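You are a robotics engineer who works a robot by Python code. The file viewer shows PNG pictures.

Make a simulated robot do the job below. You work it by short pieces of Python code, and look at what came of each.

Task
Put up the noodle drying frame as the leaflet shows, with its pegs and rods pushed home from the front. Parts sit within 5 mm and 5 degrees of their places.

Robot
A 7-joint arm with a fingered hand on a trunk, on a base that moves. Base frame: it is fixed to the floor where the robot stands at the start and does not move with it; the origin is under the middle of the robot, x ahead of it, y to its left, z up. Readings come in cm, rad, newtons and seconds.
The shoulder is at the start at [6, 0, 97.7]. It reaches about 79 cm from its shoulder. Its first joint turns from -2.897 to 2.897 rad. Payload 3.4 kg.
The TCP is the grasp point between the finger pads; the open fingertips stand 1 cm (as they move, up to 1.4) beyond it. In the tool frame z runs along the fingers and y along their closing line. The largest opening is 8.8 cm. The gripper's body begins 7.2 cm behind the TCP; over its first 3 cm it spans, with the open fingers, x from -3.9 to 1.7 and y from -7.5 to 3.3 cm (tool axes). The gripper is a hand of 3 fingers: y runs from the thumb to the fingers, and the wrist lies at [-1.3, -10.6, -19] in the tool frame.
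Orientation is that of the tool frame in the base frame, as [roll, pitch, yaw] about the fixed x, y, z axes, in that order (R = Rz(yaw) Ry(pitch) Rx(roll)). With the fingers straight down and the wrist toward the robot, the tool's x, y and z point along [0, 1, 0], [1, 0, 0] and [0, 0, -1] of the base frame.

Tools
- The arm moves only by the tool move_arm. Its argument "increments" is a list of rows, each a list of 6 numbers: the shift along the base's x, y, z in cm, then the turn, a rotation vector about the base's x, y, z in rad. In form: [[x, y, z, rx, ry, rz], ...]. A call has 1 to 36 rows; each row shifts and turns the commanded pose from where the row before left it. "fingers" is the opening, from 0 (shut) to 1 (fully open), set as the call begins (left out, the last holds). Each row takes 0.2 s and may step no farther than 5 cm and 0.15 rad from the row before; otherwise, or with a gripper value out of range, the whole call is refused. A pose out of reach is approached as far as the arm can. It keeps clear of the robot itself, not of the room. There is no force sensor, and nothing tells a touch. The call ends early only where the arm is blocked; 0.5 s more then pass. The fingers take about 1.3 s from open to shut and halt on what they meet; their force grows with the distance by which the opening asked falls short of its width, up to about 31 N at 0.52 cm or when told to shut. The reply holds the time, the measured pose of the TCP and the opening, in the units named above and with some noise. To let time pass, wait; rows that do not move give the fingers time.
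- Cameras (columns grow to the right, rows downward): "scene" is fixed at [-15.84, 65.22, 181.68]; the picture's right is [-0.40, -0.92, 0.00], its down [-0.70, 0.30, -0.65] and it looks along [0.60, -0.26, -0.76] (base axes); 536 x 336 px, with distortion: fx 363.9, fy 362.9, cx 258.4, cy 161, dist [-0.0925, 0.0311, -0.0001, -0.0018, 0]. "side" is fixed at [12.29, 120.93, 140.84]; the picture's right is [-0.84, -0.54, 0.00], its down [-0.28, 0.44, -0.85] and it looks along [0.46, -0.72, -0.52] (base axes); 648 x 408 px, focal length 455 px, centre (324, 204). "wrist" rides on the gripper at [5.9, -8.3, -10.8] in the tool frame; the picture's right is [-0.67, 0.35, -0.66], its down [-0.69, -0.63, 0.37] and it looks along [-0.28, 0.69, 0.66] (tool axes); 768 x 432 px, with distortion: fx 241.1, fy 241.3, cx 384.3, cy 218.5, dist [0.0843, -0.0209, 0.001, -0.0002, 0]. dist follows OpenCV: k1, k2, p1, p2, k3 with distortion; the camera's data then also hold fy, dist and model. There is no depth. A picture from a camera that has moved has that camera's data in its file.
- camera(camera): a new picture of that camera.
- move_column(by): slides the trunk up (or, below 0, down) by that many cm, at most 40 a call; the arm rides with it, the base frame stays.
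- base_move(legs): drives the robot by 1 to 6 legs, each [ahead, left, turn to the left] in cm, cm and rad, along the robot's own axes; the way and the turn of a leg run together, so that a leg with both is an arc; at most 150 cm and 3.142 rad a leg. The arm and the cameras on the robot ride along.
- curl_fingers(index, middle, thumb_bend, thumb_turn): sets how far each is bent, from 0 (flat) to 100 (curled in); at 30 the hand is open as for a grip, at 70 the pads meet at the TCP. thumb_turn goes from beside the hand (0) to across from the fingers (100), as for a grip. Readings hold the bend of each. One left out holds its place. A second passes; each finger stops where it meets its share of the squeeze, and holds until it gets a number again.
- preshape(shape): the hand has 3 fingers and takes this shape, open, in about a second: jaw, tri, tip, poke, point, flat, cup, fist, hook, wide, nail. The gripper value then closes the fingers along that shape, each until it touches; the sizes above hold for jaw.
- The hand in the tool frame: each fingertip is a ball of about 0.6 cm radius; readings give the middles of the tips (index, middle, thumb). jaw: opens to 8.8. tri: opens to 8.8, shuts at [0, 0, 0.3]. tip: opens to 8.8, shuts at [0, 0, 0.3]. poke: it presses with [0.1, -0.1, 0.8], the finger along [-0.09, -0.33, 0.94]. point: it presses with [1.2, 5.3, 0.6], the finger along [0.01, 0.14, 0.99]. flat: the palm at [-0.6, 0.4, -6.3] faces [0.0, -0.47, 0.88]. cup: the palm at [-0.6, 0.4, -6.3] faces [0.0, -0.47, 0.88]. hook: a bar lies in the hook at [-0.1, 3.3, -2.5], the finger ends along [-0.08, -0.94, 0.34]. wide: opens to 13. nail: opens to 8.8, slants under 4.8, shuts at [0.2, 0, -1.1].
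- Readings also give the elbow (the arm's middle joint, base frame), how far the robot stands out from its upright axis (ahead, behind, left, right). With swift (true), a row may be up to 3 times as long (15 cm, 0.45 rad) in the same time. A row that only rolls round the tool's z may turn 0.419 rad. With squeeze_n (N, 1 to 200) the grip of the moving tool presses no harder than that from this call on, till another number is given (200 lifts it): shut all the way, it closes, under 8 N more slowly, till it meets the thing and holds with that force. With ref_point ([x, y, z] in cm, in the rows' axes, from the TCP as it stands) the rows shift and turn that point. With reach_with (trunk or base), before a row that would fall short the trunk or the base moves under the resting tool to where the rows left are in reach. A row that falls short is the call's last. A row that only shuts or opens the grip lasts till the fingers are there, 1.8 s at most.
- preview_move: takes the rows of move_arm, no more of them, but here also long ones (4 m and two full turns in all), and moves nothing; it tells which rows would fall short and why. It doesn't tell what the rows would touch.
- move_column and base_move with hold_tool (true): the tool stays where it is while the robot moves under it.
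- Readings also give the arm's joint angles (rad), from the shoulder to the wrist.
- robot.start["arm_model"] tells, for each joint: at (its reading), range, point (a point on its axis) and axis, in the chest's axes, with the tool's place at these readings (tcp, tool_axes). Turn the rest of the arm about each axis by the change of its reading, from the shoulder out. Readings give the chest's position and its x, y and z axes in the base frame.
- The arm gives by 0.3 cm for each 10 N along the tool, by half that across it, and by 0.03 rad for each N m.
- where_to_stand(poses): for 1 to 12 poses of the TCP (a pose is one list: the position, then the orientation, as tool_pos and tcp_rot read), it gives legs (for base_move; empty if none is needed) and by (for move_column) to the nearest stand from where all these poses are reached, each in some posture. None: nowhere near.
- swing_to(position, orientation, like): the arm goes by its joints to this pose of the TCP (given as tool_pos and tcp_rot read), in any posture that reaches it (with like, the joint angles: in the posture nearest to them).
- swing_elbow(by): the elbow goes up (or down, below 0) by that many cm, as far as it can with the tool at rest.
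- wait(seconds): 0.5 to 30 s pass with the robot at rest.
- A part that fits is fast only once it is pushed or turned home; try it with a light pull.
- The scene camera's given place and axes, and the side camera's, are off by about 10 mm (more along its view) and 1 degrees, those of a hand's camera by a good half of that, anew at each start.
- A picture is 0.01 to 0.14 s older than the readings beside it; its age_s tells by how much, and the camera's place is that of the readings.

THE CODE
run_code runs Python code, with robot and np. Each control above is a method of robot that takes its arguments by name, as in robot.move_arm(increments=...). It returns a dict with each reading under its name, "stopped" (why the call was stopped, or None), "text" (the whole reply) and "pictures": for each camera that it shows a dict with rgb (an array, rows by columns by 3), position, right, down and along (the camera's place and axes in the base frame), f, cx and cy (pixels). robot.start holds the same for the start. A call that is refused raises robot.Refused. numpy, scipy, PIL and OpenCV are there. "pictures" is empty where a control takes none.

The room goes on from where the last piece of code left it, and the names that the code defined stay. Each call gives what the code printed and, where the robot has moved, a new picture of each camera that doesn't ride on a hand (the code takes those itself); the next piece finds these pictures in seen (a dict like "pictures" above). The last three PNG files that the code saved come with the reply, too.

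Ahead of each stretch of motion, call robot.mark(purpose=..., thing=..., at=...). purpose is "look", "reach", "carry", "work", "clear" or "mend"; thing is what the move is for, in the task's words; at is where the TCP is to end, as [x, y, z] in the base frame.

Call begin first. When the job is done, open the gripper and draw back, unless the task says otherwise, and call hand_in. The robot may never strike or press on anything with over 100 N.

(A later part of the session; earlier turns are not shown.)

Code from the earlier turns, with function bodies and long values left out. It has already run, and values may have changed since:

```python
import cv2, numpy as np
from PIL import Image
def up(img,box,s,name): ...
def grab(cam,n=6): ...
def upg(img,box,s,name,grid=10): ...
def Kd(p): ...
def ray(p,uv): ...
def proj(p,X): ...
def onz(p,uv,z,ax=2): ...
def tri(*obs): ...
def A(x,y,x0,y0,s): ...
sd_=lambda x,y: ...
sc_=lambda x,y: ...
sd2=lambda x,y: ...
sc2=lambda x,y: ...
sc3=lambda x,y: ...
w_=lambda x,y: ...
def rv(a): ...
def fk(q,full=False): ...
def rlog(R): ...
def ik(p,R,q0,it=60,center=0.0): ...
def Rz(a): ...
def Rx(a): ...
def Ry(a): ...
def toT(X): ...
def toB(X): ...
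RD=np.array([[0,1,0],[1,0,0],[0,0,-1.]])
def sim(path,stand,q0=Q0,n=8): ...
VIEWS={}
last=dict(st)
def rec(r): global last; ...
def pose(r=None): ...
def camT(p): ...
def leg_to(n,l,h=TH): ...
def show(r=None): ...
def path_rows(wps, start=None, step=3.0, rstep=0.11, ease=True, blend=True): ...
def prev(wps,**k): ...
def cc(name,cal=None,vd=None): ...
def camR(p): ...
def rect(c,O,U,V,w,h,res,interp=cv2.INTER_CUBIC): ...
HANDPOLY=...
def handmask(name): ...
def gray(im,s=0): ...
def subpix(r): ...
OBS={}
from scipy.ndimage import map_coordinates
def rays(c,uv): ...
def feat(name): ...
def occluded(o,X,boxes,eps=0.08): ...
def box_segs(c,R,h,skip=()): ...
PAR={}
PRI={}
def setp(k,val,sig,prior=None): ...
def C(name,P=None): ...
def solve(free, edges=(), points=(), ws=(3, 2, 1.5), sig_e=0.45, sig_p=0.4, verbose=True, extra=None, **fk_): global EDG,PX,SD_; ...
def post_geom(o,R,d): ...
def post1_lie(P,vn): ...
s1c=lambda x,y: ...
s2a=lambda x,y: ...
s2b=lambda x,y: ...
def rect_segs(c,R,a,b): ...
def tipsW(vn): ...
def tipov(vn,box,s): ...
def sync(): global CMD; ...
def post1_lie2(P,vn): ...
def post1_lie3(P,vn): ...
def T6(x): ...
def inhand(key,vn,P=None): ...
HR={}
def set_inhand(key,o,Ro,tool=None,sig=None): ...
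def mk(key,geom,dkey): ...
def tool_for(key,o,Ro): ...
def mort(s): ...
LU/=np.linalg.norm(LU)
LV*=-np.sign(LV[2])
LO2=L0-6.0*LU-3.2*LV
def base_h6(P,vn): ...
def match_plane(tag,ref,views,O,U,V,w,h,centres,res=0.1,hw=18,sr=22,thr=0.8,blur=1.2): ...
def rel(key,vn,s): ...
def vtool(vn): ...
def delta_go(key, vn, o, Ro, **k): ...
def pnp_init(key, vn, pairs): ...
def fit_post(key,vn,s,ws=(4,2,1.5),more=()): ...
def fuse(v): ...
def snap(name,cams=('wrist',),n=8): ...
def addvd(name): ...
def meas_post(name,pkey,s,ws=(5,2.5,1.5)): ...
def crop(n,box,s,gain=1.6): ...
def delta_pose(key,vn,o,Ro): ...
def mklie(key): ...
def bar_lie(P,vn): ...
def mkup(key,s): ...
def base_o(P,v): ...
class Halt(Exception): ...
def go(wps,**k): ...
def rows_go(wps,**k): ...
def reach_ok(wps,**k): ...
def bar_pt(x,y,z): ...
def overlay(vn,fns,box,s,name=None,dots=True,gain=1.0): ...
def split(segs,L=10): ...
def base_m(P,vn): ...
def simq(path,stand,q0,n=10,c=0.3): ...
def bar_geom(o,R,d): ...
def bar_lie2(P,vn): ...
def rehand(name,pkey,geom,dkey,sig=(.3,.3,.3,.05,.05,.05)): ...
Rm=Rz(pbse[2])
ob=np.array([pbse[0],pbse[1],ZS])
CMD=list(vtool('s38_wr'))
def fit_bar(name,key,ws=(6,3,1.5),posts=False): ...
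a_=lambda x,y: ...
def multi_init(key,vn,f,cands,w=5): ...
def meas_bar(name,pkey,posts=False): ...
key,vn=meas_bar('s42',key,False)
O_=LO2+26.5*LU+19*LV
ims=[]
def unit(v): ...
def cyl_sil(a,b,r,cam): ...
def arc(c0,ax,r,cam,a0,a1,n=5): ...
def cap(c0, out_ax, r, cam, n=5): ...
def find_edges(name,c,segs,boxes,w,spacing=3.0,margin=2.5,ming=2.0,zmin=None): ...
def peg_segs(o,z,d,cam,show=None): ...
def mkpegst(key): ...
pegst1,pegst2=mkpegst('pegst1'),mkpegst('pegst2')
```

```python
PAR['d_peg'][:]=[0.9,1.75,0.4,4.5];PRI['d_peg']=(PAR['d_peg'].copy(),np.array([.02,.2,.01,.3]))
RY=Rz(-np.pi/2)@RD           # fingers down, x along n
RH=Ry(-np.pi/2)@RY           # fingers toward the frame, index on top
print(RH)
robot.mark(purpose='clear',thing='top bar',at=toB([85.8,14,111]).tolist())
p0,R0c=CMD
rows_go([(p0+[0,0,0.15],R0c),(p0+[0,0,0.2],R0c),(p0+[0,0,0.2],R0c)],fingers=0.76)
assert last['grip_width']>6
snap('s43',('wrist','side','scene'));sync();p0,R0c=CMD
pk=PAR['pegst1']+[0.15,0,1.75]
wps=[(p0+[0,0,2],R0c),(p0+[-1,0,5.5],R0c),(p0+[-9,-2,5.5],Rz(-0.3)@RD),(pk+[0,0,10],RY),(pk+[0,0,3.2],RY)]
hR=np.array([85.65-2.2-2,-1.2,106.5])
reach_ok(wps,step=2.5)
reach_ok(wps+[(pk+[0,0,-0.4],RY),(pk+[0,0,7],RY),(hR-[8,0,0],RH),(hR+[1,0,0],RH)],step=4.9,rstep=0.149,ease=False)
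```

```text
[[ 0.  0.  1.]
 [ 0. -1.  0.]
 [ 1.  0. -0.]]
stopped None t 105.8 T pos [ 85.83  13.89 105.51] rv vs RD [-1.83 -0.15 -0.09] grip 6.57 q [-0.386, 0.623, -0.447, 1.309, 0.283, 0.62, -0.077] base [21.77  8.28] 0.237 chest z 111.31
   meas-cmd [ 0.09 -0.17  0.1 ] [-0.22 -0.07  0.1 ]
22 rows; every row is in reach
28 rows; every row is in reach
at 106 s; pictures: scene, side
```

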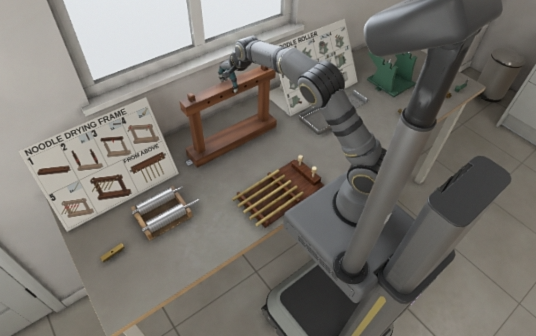

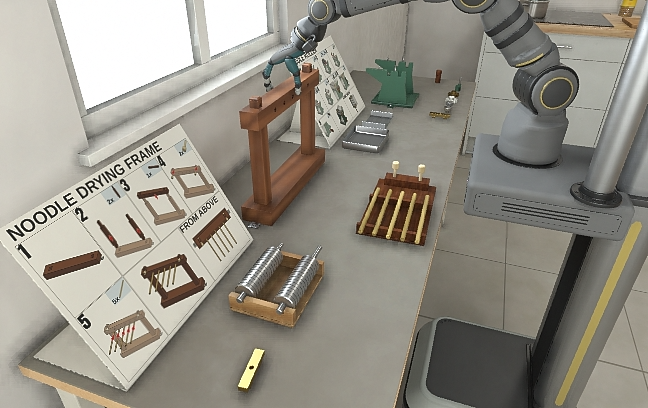

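```python
go(wps[:3],step=2.2)
snap('s44',('wrist',))
robot.mark(purpose='reach',thing='first peg',at=toB(pk-[0,0,0.4]).tolist())
go(wps[3:],step=2.6,fingers=0.45)
snap('s45',('wrist','side','scene'))
print(last['fingertips'])
overlay('s45_wr',[pegst1,pegst2],(0,0,768,432),2,'a.png',dots=False);
```

```text
stopped None t 108.4 T pos [ 76.73  12.01 111.03] rv vs RD [  0.41   0.03 -17.34] grip 6.77 q [-0.759, 0.248, -0.731, 1.684, -0.112, 0.672, 0.473] base [21.77  8.28] 0.237 chest z 111.32
   meas-cmd [-0.11  0.12  0.02] [ 0.41 -0.03 -0.15]
stopped None t 112.1 T pos [58.61  2.51 88.39] rv vs RD [  0.21   0.03 -90.11] grip 3.89 q [-1.031, 0.649, -0.934, 2.285, -0.229, 0.578, 1.96] base [21.77  8.28] 0.237 chest z 111.33
   meas-cmd [-0.01  0.09 -0.01] [ 0.15 -0.11 -0.11]
[[0.52, 2.61, 0.3], [-0.9, 2.57, 0.41], [0.03, -2.7, 0.27]]
at 112 s; pictures: scene, side, a.png
```

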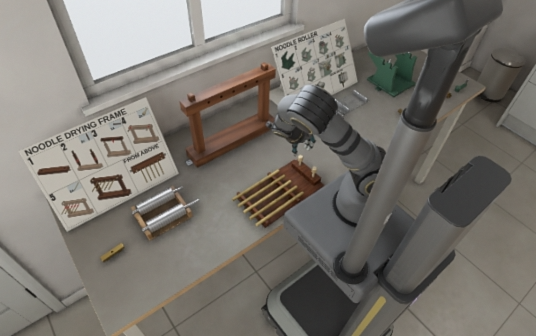

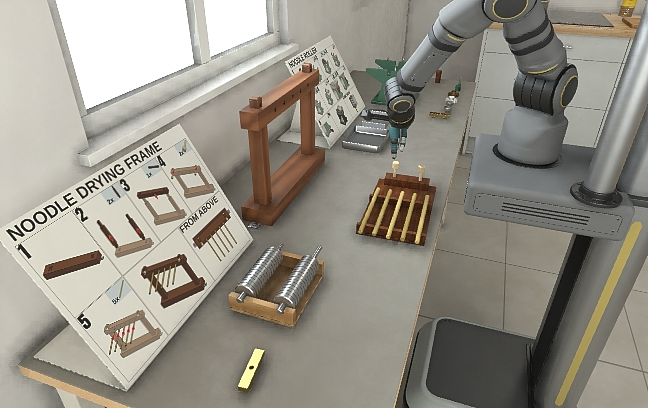

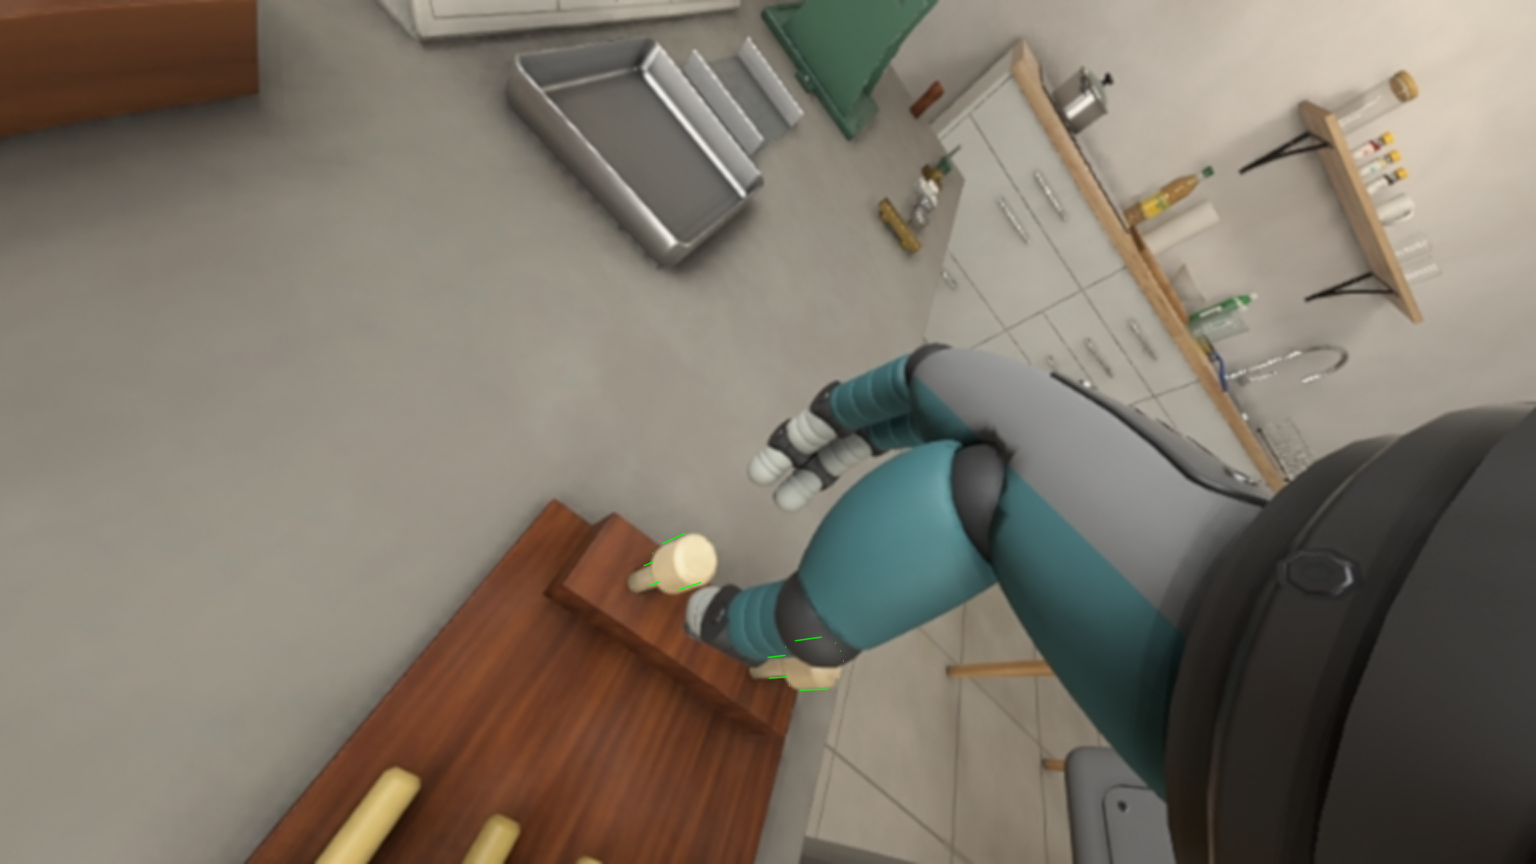

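```python
HP_small=np.array([[680,625],[690,585],[740,578],[790,565],[800,520],[770,505],[742,480],[750,440],[830,375],[920,335],[1000,345],[1070,360],[1200,435],[1265,485],[1340,430],[1536,390],[1536,864],[1160,864],[1160,795],[1080,720],[990,590],[860,665],[830,672],[750,668],[700,650]])/2
def handmask(name):
    v=VIEWS[name];m=np.zeros(v['rgb'].shape[:2],np.uint8)
    if v['cam']=='wrist':
        if int(name[1:-3])<45: cv2.fillPoly(m,[HANDPOLY.round().astype(np.int32)],1)
        else:
            cv2.fillPoly(m,[(np.array([[800,570],[815,500],[830,375],[920,335],[1000,345],[1070,360],[1200,435],[1265,485],[1340,430],[1536,390],[1536,864],[1160,864],[1160,795],[1080,720],[990,590],[860,665],[800,665],[775,620]])/2).astype(np.int32)],1)
            c=C(name);p,R=v['tool']
            for t,b,rad in zip(v['read']['fingertips'],[(420,200),(440,215),(400,310)],[10,10,15]):
                q=proj(c,p+R@np.array(t))[0];cv2.line(m,tuple(q.round().astype(int).tolist()),b,1,2*rad-2)
    for P in v.get('excl',[]): cv2.fillPoly(m,[np.array(P).round().astype(np.int32)],1)
    return m
solve(['pegst1','pegst2','d_peg','vd_s45_wr'],edges=[(v,f) for v in('s19_si','s19_sc','s19_wr','s20_wr','s1_wr','s45_wr') for f in(pegst1,pegst2)]+[('s45_wr',base_m)],ws=(3,1.5),margin=1.0,spacing=2,verbose=2)
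top=PAR['pegst1']+[0,0,PAR['d_peg'][1]]
pg=top+[0,0,-0.35]+RY@[0.1,0.05,0];print(pg)
CMD=list(vtool('s45_wr'))
go([(pg,RY)],step=0.8)
snap('s46',('wrist',))
setp('pegst1b',PAR['pegst1'],0.3);f=mkpegst('pegst1b')
im=overlay('s46_wr',[f],(290,200,450,340),7,dots=False)
Image.fromarray(im).save('a.png');print(vtool('s46_wr')[0]-pg)
```

```text
s19_si:pegst1 n18 0.44; s19_si:pegst2 n18 0.24; s19_sc:pegst1 n12 0.23; s19_sc:pegst2 n12 0.29; s19_wr:pegst1 n27 0.29; s20_wr:pegst1 n31 0.55; s1_wr:pegst1 n19 0.60; s45_wr:pegst1 n23 0.26; s45_wr:pegst2 n17 0.33; s45_wr:base_m n25 0.16
pegst1 [58.47  2.4  83.45] +- [0.   0.01 0.02]
pegst2 [51.53  2.15 83.5 ] +- [0.03 0.03 0.04]
d_peg [0.9  1.63 0.4  4.5 ] +- [0.   0.02 0.01 0.3 ]
vd_s45_wr [ 0.11 -0.03  0.04  0.02  0.02  0.09] +- [0.01 0.02 0.02 0.05 0.05 0.04]
[58.57  2.35 84.73]
stopped None t 113.8 T pos [58.39  2.44 84.54] rv vs RD [  0.21   0.03 -89.99] grip 3.89 q [-0.955, 0.775, -0.831, 2.265, -0.169, 0.475, 1.981] base [21.77  8.28] 0.237 chest z 111.33
   meas-cmd [-0.17  0.09 -0.19] [ 0.15 -0.11  0.01]
[-0.16  0.09 -0.13]
at 114 s; pictures: scene, side, a.png
```

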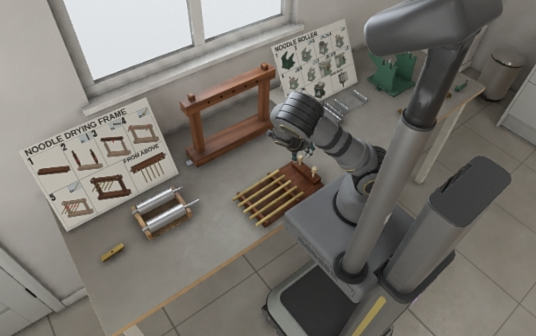

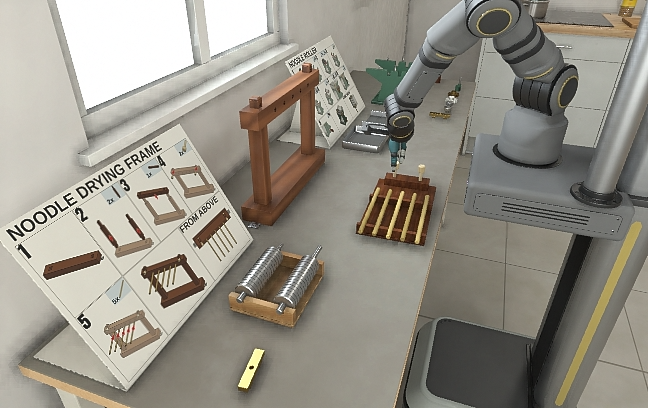

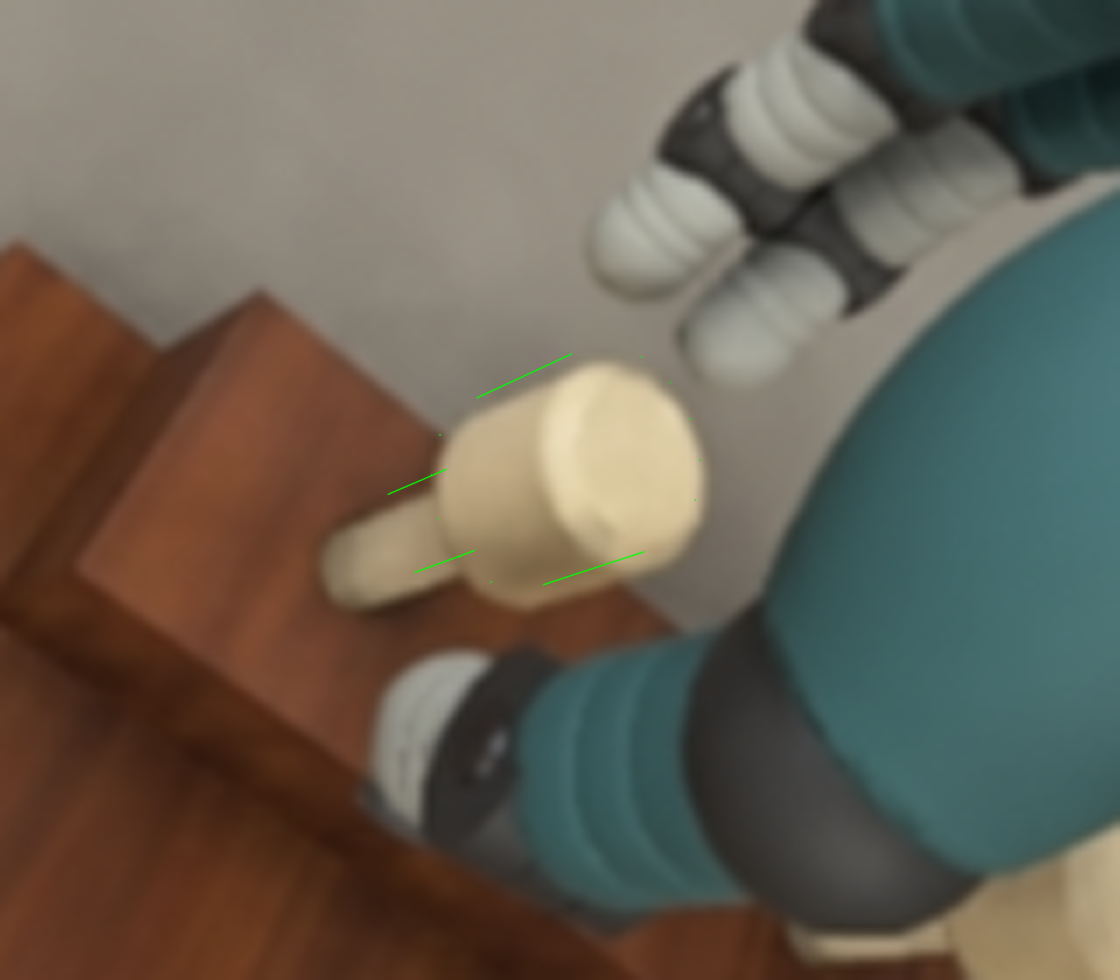

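```python
solve(['vd_s46_wr'],edges=[('s46_wr',pegst1),('s46_wr',pegst2),('s46_wr',base_m)],ws=(5,3,1.5),margin=1.0,spacing=2,verbose=2)
p,R=vtool('s46_wr');print('head top in tool',R.T@(top-p))
assert np.abs(R.T@(top-p)-[-0.1,-0.05,-0.35]).max()<0.25
rows_go([tuple(CMD)]*3,fingers=0.0,squeeze_n=14);print(last['fingertips'])
snap('s47',('wrist','side'))
def mkpeg(key,vw,show=None):
    def f(P,vn):
        o,R=inhand(key,vw,P);return peg_segs(o,R[:,2],P['d_peg'],C(vn,P)['position'],show)
    f.__name__=key;return f
set_inhand('h47',PAR['pegst1'],RY,(p,R),np.array([.15,.15,.1,.04,.04,.001]));f=mkpeg('h47','s47_wr',2.2)
solve(['h47'],edges=[('s47_wr',f)],ws=(3,1.5),margin=1.0,spacing=2)
overlay('s47_wr',[f],(290,200,450,340),7,'a.png');
```

```text
s46_wr:pegst1 n30 0.29; s46_wr:pegst2 n19 0.28; s46_wr:base_m n2 0.10
vd_s46_wr [ 0.14 -0.07  0.05 -0.01 -0.04 -0.03] +- [0.01 0.01 0.01 0.06 0.04 0.05]
head top in tool [-0.07 -0.03 -0.44]
stopped None t 115.8 T pos [58.38  2.42 84.53] rv vs RD [  0.21   0.03 -89.99] grip 1.06 q [-0.955, 0.775, -0.831, 2.265, -0.169, 0.475, 1.979] base [21.77  8.28] 0.237 chest z 111.33
   meas-cmd [-0.19  0.07 -0.2 ] [ 0.15 -0.11  0.01]
[[0.5, 1.18, 0.32], [-0.84, 0.89, 0.23], [0.01, -1.13, 0.15]]
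s47_wr:h47 n8 0.08
h47 [-0.09  0.1   1.15  0.95 -1.06  0.  ] +- [0.04 0.07 0.09 1.97 1.34 0.06]
at 116 s; pictures: scene, side, a.png
```

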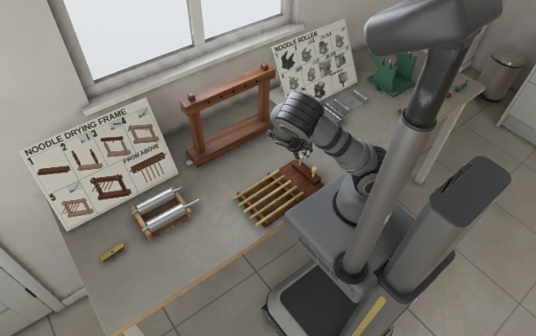

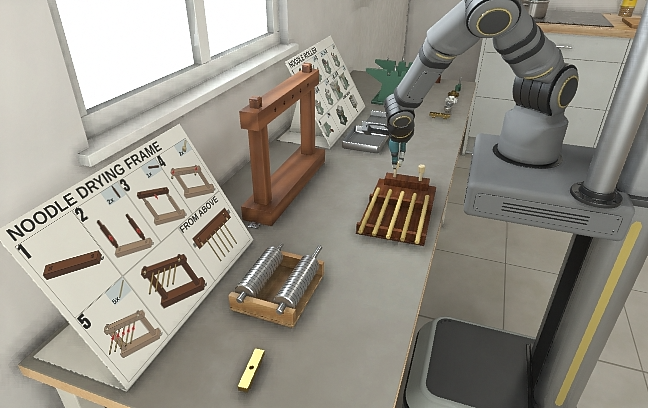

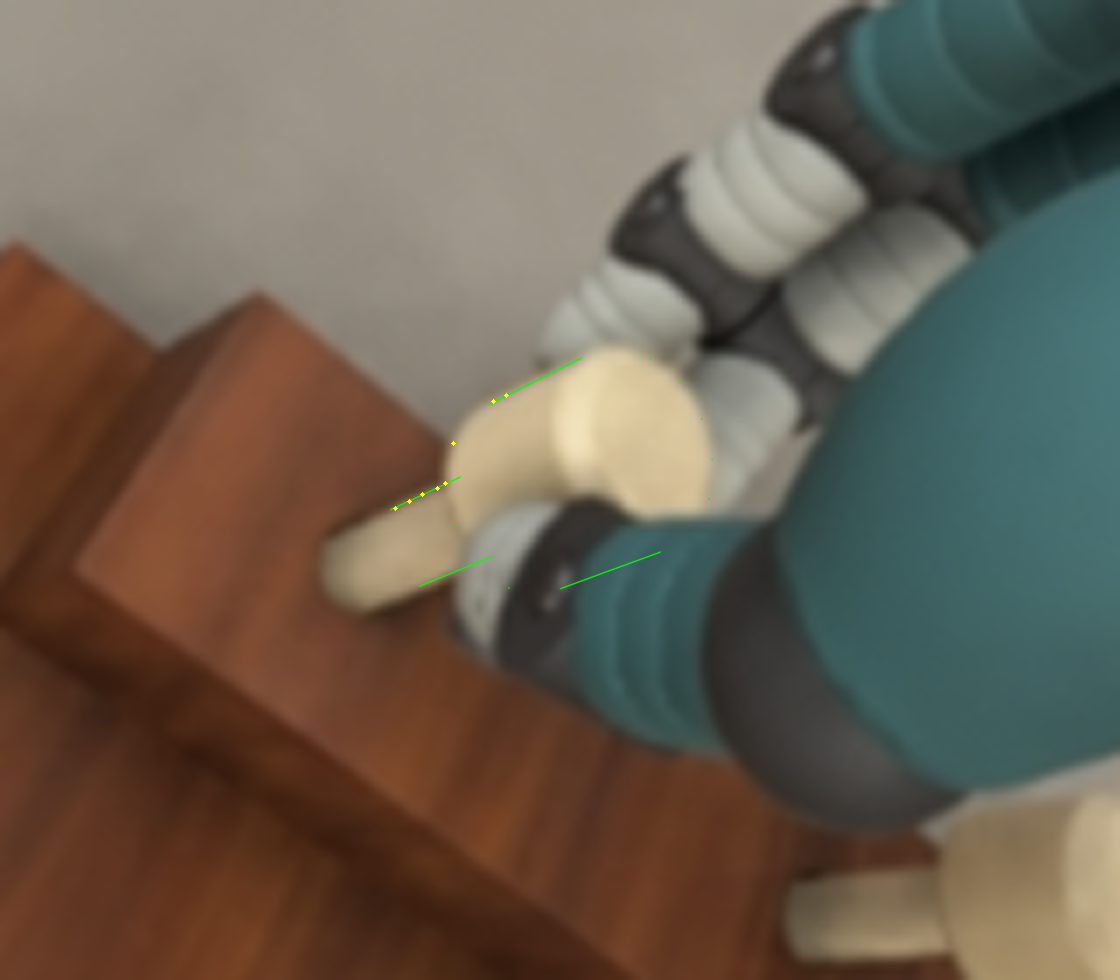

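```python
hL=lambda s: ob+Rm@[0,s*15,4.45]
robot.mark(purpose='carry',thing='first peg',at=toB(hL(-1)-[3.4,0,0]).tolist())
go([(CMD[0]+[0,0,4.5],None)],step=0.8);print(last['fingertips'])
snap('s48',('wrist','side','scene'))
def rekey(name,pkey,sig):
    key='h'+name;x=PAR[pkey];HR[key]=rv(x[3:])@HR[pkey];setp(key,np.r_[x[:3],0,0,0],np.array(sig));return key
key=rekey('s48','h47',[.15,.15,.15,.1,.1,.001]);f=mkpeg(key,'s48_wr')
Image.fromarray(np.hstack([overlay('s48_wr',[f],(290,200,450,340),6,dots=False),overlay('s48_si',[f],(378,125,418,181),15,dots=False)])).save('a.png')
```

```text
stopped None t 117.9 T pos [58.35  2.44 89.29] rv vs RD [  0.21   0.03 -89.99] grip 1.05 q [-1.063, 0.623, -0.97, 2.3, -0.236, 0.588, 1.95] base [21.77  8.28] 0.237 chest z 111.33
   meas-cmd [-0.21  0.09  0.06] [ 0.15 -0.11  0.01]
[[0.5, 1.18, 0.32], [-0.84, 0.89, 0.23], [0.01, -1.13, 0.15]]
at 118 s; pictures: scene, side, a.png
```

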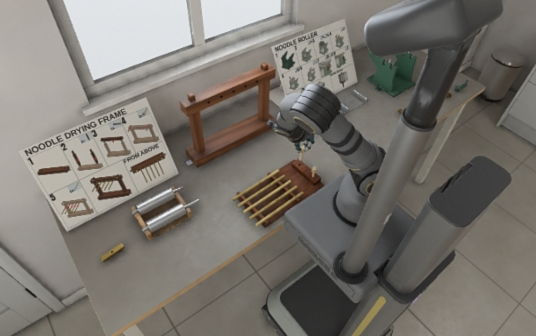

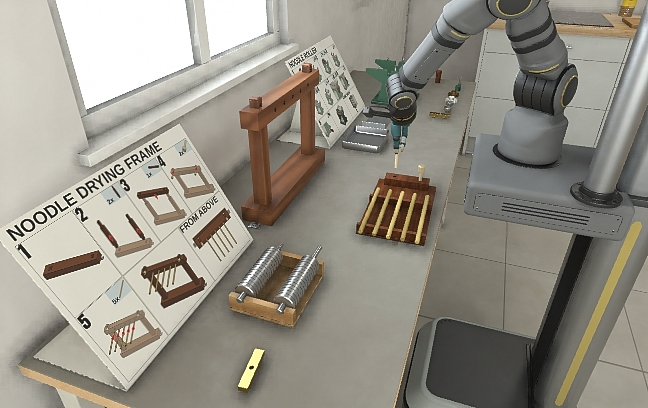

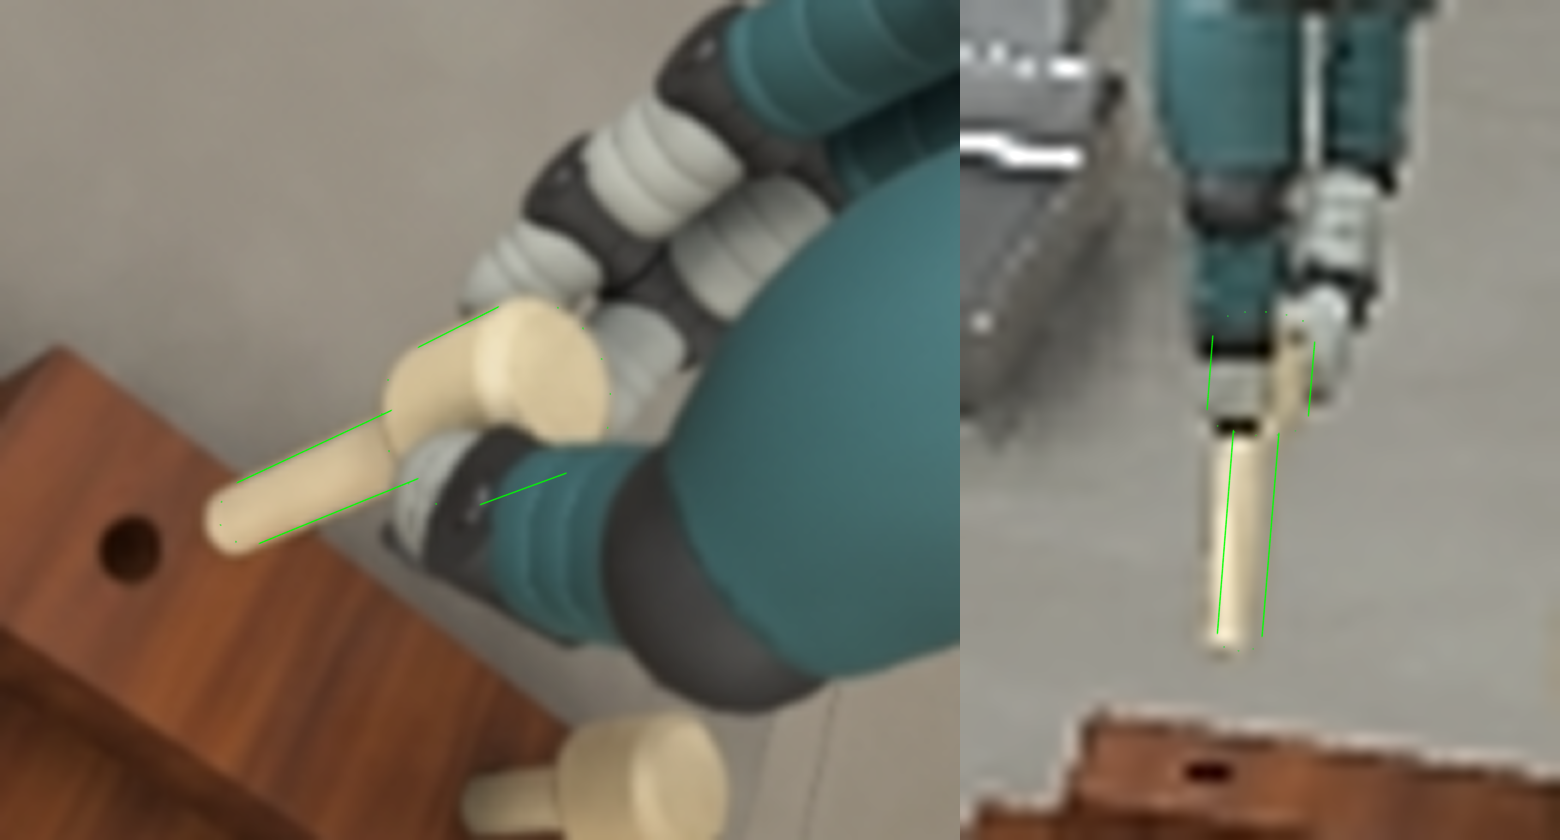

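```python
PAR['vd_s48_wr']=PAR['vd_s46_wr'].copy();PRI['vd_s48_wr']=(PAR['vd_s46_wr'].copy(),np.array([.05,.05,.05,.001,.001,.001]))
VIEWS['s48_si']['excl']=[[(388,120),(410,120),(410,154),(388,154)]]
solve([key,'vd_s48_wr','d_peg'],edges=[('s48_wr',f),('s48_si',f),('s48_wr',pegst2),('s48_wr',base_m)],ws=(3,1.5),margin=1.0,spacing=2,verbose=2)
print('peg axis in tool',(rv(PAR[key][3:])@HR[key])[:,2])
# assembled top: bar with the two tenons and all holes
setp('top',np.zeros(6),np.array([.3,.3,.06,.003,.02,.02]));setp('d_top',[0.45,0.45,2.0,0.55,0,0],np.array([.05,.03,.03,.03,.03,.03]))
def circ(c0,R,r,n=16):
    out=[]
    for t in np.arange(n)*2*np.pi/n:
        p=c0+R@[0,r*np.cos(t),r*np.sin(t)];tg=R@[0,-np.sin(t),np.cos(t)]*0.004;out.append((p-tg,p+tg))
    return out
def top_pose(P,k='top'): return ob+P[k][:3],rv(P[k][3:])@Rm
def peg_hole(P,s,k='top'):
    o,R=top_pose(P,k);return o+R@[-1.1,s*15+P['d_top'][4 if s>0 else 5],4+P['d_top'][0]],R
def rod_hole(P,y,k='top'):
    o,R=top_pose(P,k);return o+R@[-2.2,y,P['d_top'][2]],R
def top_geom(P,k='top',pegs=(1,-1),rods=(10,5,0,-5,-10)):
    o,R=top_pose(P,k);d=P['d_bar'];B=(o+R@[0,0,2.0],R,np.array([2.2,18.48,1.99]));s=box_segs(*B);segs=[];boxes=[B]
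    for i,(a,c) in enumerate(s): segs+= [(a+(c-a)*j/6,a+(c-a)*(j+1)/6) for j in range(6)] if 4<=i<8 else [(a,c)]
    for sg in(1,-1):
        T=(o+R@[0,sg*15+P['d_top'][4 if sg>0 else 5],4.8],R,np.array([1.09,0.88,0.8]));segs+=box_segs(*T)[8:]
        boxes.append((o+R@[0,sg*15,5.05],R,np.array([1.05,0.85,1.05])))
        if sg in pegs: segs+=circ(peg_hole(P,sg,k)[0],R,P['d_top'][1])[:11]+circ(peg_hole(P,sg,k)[0],R,P['d_top'][1])[14:]
    for y in rods: segs+=circ(rod_hole(P,y,k)[0],R,P['d_top'][3])
    return segs,boxes
def top_m(P,vn): return top_geom(P)
solve(['top','d_top','vd_s44_wr','vd_s43_wr'],edges=[('s44_wr',top_m),('s44_wr',base_m),('s43_wr',top_m),('s43_wr',base_o),('s45_si',top_m),('s45_sc',top_m)],ws=(3,1.5),verbose=2)
overlay('s44_wr',[top_m],(0,0,640,432),2.3,'a.png')
def peg_target(key,hole,Rh,gap,dz=0,dl=0):
    # tool pose with the peg's axis along the hole and its tip 'gap' in front of the hole's mouth
    x=PAR[key];zh=(rv(x[3:])@HR[key])[:,2];R=Rh@RH;a=R@zh;w=np.cross(a,Rh[:,0]);R=rv(w)@R
    o=hole+Rh@[-gap-PAR['d_peg'][3],dl,dz];return o-R@x[:3],R
h,Rh=peg_hole(PAR,-1);print(h)
pe,Re=peg_target(key,h,np.eye(3),2.0,dz=0.15)
p0,R0c=vtool('s48_wr');CMD=[p0,R0c]
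wps=[(p0+[1,0,5],Ry(-0.3)@R0c),(pe+[-7,0,0.5],Re),(pe+[-2,0,0.1],Re),(pe,Re)]
reach_ok(wps+[(pe+[6,0,0],Re)]);print(pe)
```

```text
s48_wr:hs48 n26 0.09; s48_si:hs48 n13 0.54; s48_wr:pegst2 n19 0.17; s48_wr:base_m n34 0.14
hs48 [-0.06  0.04  1.06  2.99  1.68  0.  ] +- [0.04 0.06 0.1  1.13 0.71 0.06]
vd_s48_wr [ 0.13 -0.05 -0.01  0.01  0.01 -0.03] +- [0.02 0.01 0.02 0.05 0.05 0.04]
d_peg [0.9  1.58 0.4  4.39] +- [0.01 0.07 0.01 0.13]
peg axis in tool [ 0.01 -0.07  1.  ]
s44_wr:top_m n281 0.14; s44_wr:base_m n183 0.20; s43_wr:top_m n290 0.15; s43_wr:base_o n170 0.32; s45_si:top_m n187 0.25; s45_sc:top_m n183 0.19
top [ 0.   -0.01  0.01  0.06 -0.07 -0.04] +- [0.01 0.01 0.01 0.04 0.05 0.02]
d_top [0.48 0.45 2.   0.5  0.   0.04] +- [0.01 0.01 0.01 0.   0.01 0.02]
vd_s44_wr [ 0.03 -0.01  0.1  -0.03  0.04  0.13] +- [0.02 0.02 0.01 0.03 0.03 0.02]
vd_s43_wr [ 0.01  0.08  0.02 -0.01  0.    0.11] +- [0.01 0.01 0.01 0.03 0.02 0.02]
[ 84.54  -1.19 106.53]
21 rows; would fall short: row 7, 8, 9, 10, 11, 12 (row 7: joint 4 at its end (1 is at the shoulder); short by 1.3 cm and 0.105 rad; another posture of the arm reaches the last pose; with reach_with the robot looks for a place from which the rows are in reach)
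Traceback (most recent call last):
  File "code70", line 38, in <module>
    reach_ok(wps+[(pe+[6,0,0],Re)]);print(pe)
    ~~~~~~~~^^^^^^^^^^^^^^^^^^^^^^^
  File "code38", line 15, in reach_ok
    if r.get('would fall short'): raise Halt('out of reach')
                                  ^^^^^^^^^^^^^^^^^^^^^^^^^^
Halt: out of reach
at 118 s; pictures: scene, side, a.png
```

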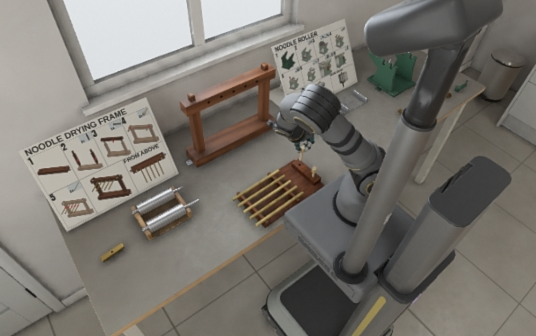

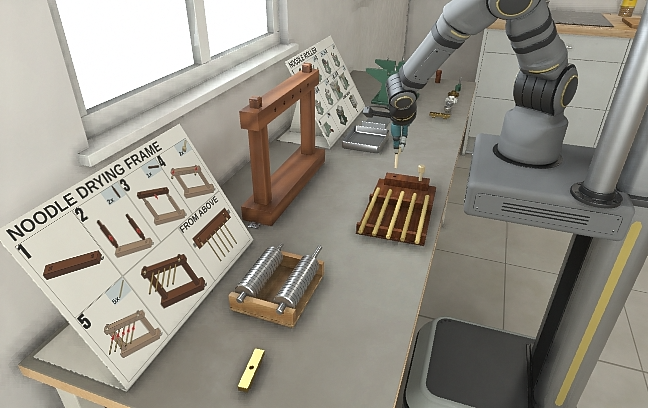

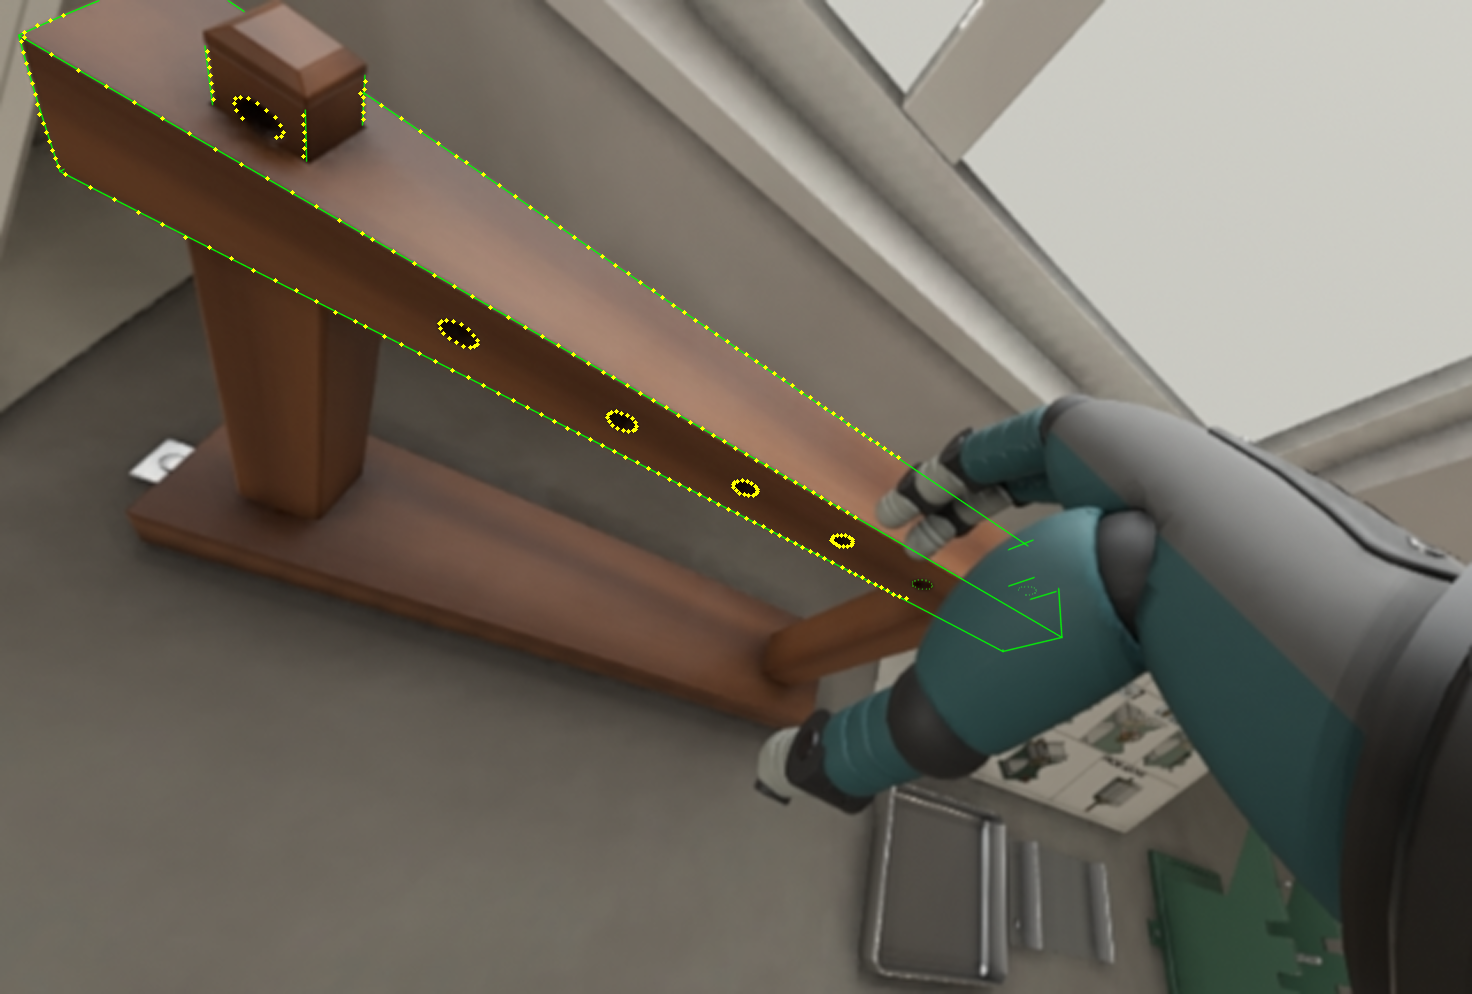

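```python
def Rint(Ra,Rb,s): return rv(rlog(Rb@Ra.T)*s)@Ra
wps=[(p0+[3,0,4],Rint(R0c,Re,0.1)),((69,0.5,101),Rint(R0c,Re,0.5)),(pe+[-2.5,0,0.2],Rint(R0c,Re,0.93)),(pe,Re)]
reach_ok(wps+[(pe+[6,0,0],Re)]);print(pe)
go(wps,step=2.2,rstep=0.1);print(last['fingertips'])
def fit_peg(name,key,s,ws=(5,3,1.5),show=None,side=True,topk='top'):
    vn=name+'_wr';fpg=mkpeg(key,vn,show)
    def pegv(P,v):
        a,b=fpg(P,v);return a,b+top_geom(P,topk)[1]
    def topv(P,v):
        a,b=top_geom(P,topk);o,R=inhand(key,vn,P);d=P['d_peg']
        return a,b+fpg(P,v)[1]+[(o+R[:,2]*d[3]/2,R,np.array([.55,.55,d[3]/2+.15]))]
    solve([key,'vd_'+vn],edges=[(vn,pegv),(vn,topv)]+([(name+'_si',pegv),(name+'_sc',pegv)] if side else []),ws=ws,margin=1.0,spacing=2,verbose=2)
    o,R=inhand(key,vn);h,Rh=peg_hole(PAR,s,topk)
    print('tip-hole',o+R[:,2]*PAR['d_peg'][3]-h,'axis',R[:,2],'head gap',(h[0]-1.1-o[0]))
    Image.fromarray(np.hstack([overlay(vn,[pegv,topv],(250,190,450,340),5,gain=1.3),overlay(name+'_si',[pegv,topv],tuple((proj(C(name+'_si'),h)[0].round().astype(int)[[0,1,0,1]]+[-12,-25,38,25]).tolist()),15)])).save('a.png')
    return pegv,topv
def meas_peg(name,pkey,s,**k):
    snap(name,('wrist','side','scene'));key=rekey(name,pkey,[.08,.08,.08,.05,.05,.001]);vn=name+'_wr'
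    PRI['vd_'+vn]=(np.zeros(6),np.array([.1,.1,.1,.0015,.0015,.0015]))
    fit_peg(name,key,s,**k);return key,vn
key,vn=meas_peg('s49',key,-1)
Image.fromarray(VIEWS[vn]['rgb']).resize((1536,864),Image.BICUBIC).save('b.png')
```

```text
18 rows; every row is in reach
[ 77.09  -1.08 106.74]
stopped None t 122.0 T pos [ 77.06  -1.14 106.81] rv vs RD [ 66.75 -71.79 -72.2 ] grip 0.96 q [-1.311, 1.588, -1.403, 2.229, 0.627, -0.234, 2.609] base [21.77  8.28] 0.237 chest z 110.8
   meas-cmd [-0.03 -0.06  0.07] [-0.28  0.19 -0.06]
[[0.66, 1.14, 0.34], [-0.84, 0.89, 0.23], [0.12, -1.15, 0.17]]
s49_wr:pegv n28 0.31; s49_wr:topv n123 0.23; s49_si:pegv n30 0.57; s49_sc:pegv n22 0.41
hs49 [ 0.04  0.01  1.09 -0.85  0.9   0.  ] +- [0.02 0.04 0.05 0.47 0.31 0.06]
vd_s49_wr [ 0.2  -0.03  0.13  0.02  0.13  0.07] +- [0.02 0.01 0.02 0.06 0.07 0.08]
tip-hole [-1.87 -0.17  0.46] axis [ 1.   -0.01  0.01] head gap 5.166508460992475
at 122 s; pictures: scene, side, a.png, b.png
```

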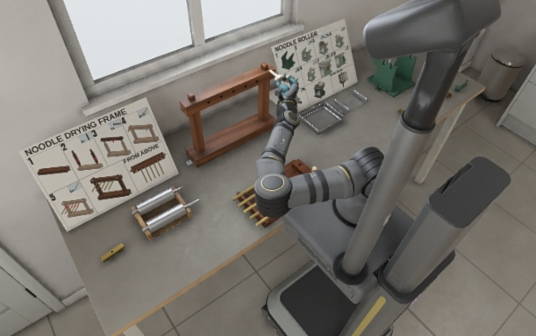

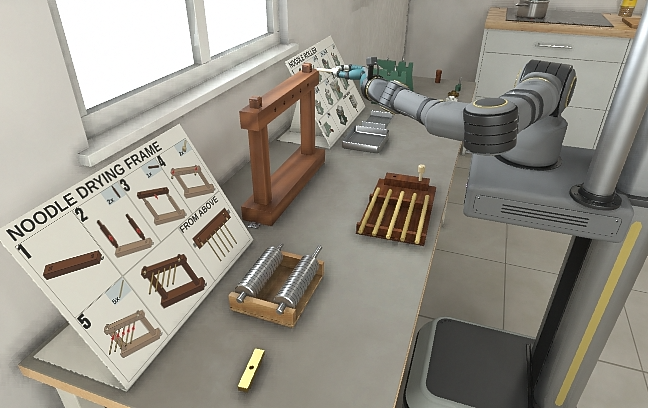

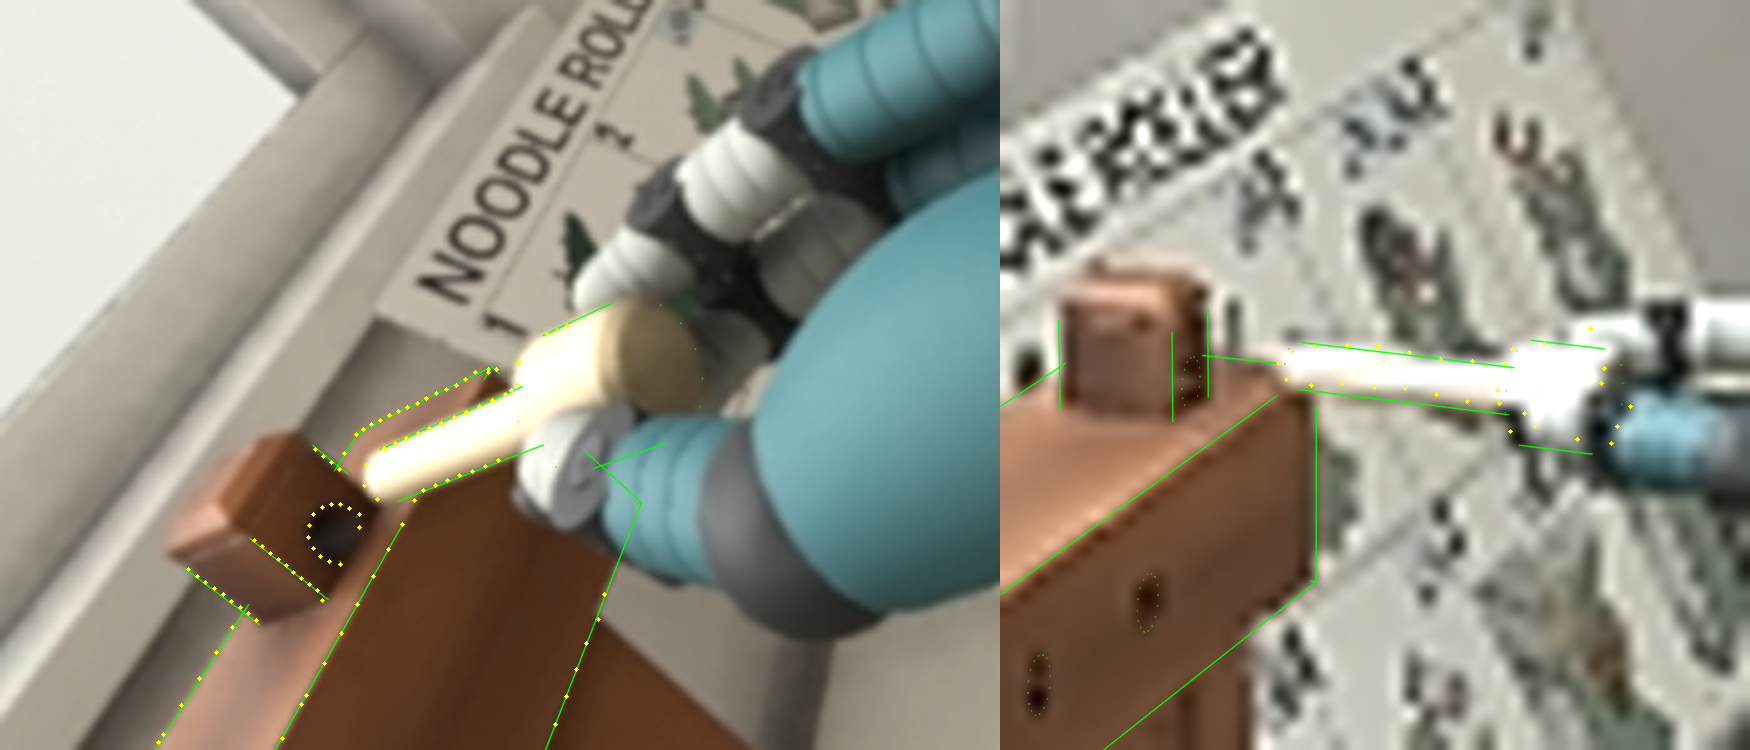

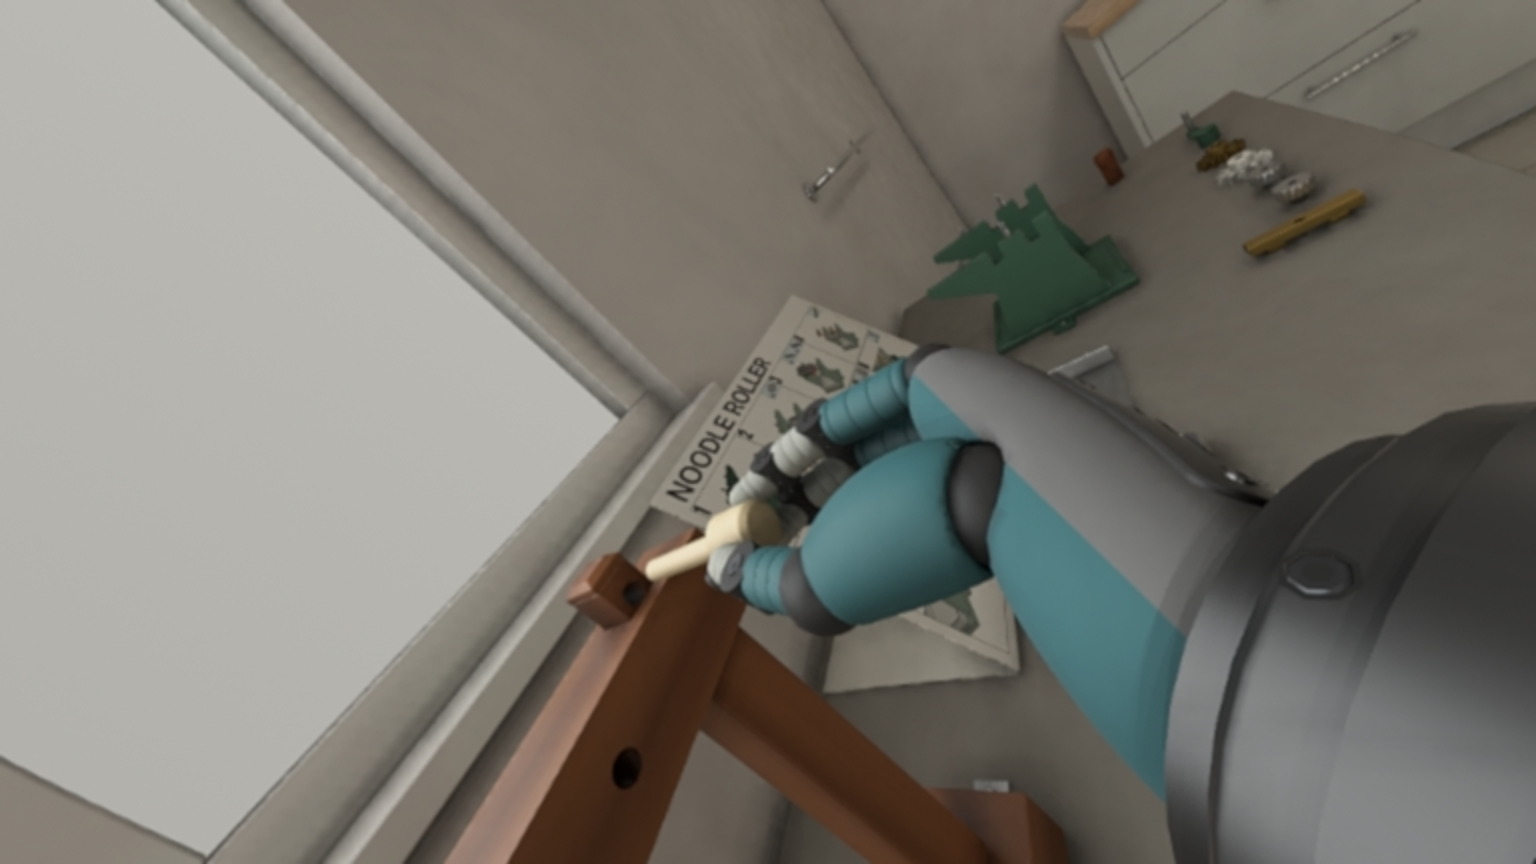

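```python
def dpose(vn,tgt):
    p1,R1=tgt;p0,R0_=vtool(vn);return (CMD[0]+p1-p0,R1@R0_.T@CMD[1])
h,Rh=peg_hole(PAR,-1)
rows_go([dpose(vn,peg_target(key,h,np.eye(3),g,dz=dz)) for g,dz in((1.5,0.25),(1.1,0.14),(0.7,0.06),(0.4,0.03))]);print(last['fingertips'])
key,vn=meas_peg('s50',key,-1)
```

```text
stopped None t 123.2 T pos [ 78.38  -0.99 106.51] rv vs RD [ 67.11 -70.58 -72.12] grip 0.96 q [-1.271, 1.571, -1.401, 2.18, 0.614, -0.239, 2.597] base [21.77  8.28] 0.237 chest z 110.81
   meas-cmd [-0.19  0.01  0.14] [-0.17  0.1  -0.02]
[[0.66, 1.14, 0.34], [-0.84, 0.89, 0.23], [0.12, -1.15, 0.17]]
s50_wr:pegv n28 0.31; s50_wr:topv n118 0.26; s50_si:pegv n31 0.29; s50_sc:pegv n21 0.29
hs50 [ 0.03  0.01  1.12 -0.51  0.27  0.  ] +- [0.02 0.04 0.04 0.46 0.3  0.06]
vd_s50_wr [ 0.15 -0.06  0.12  0.    0.13  0.06] +- [0.02 0.01 0.01 0.06 0.07 0.08]
tip-hole [-0.49  0.05  0.11] axis [ 1.   -0.01  0.01] head gap 3.786520520460172
at 123 s; pictures: scene, side, a.png
```

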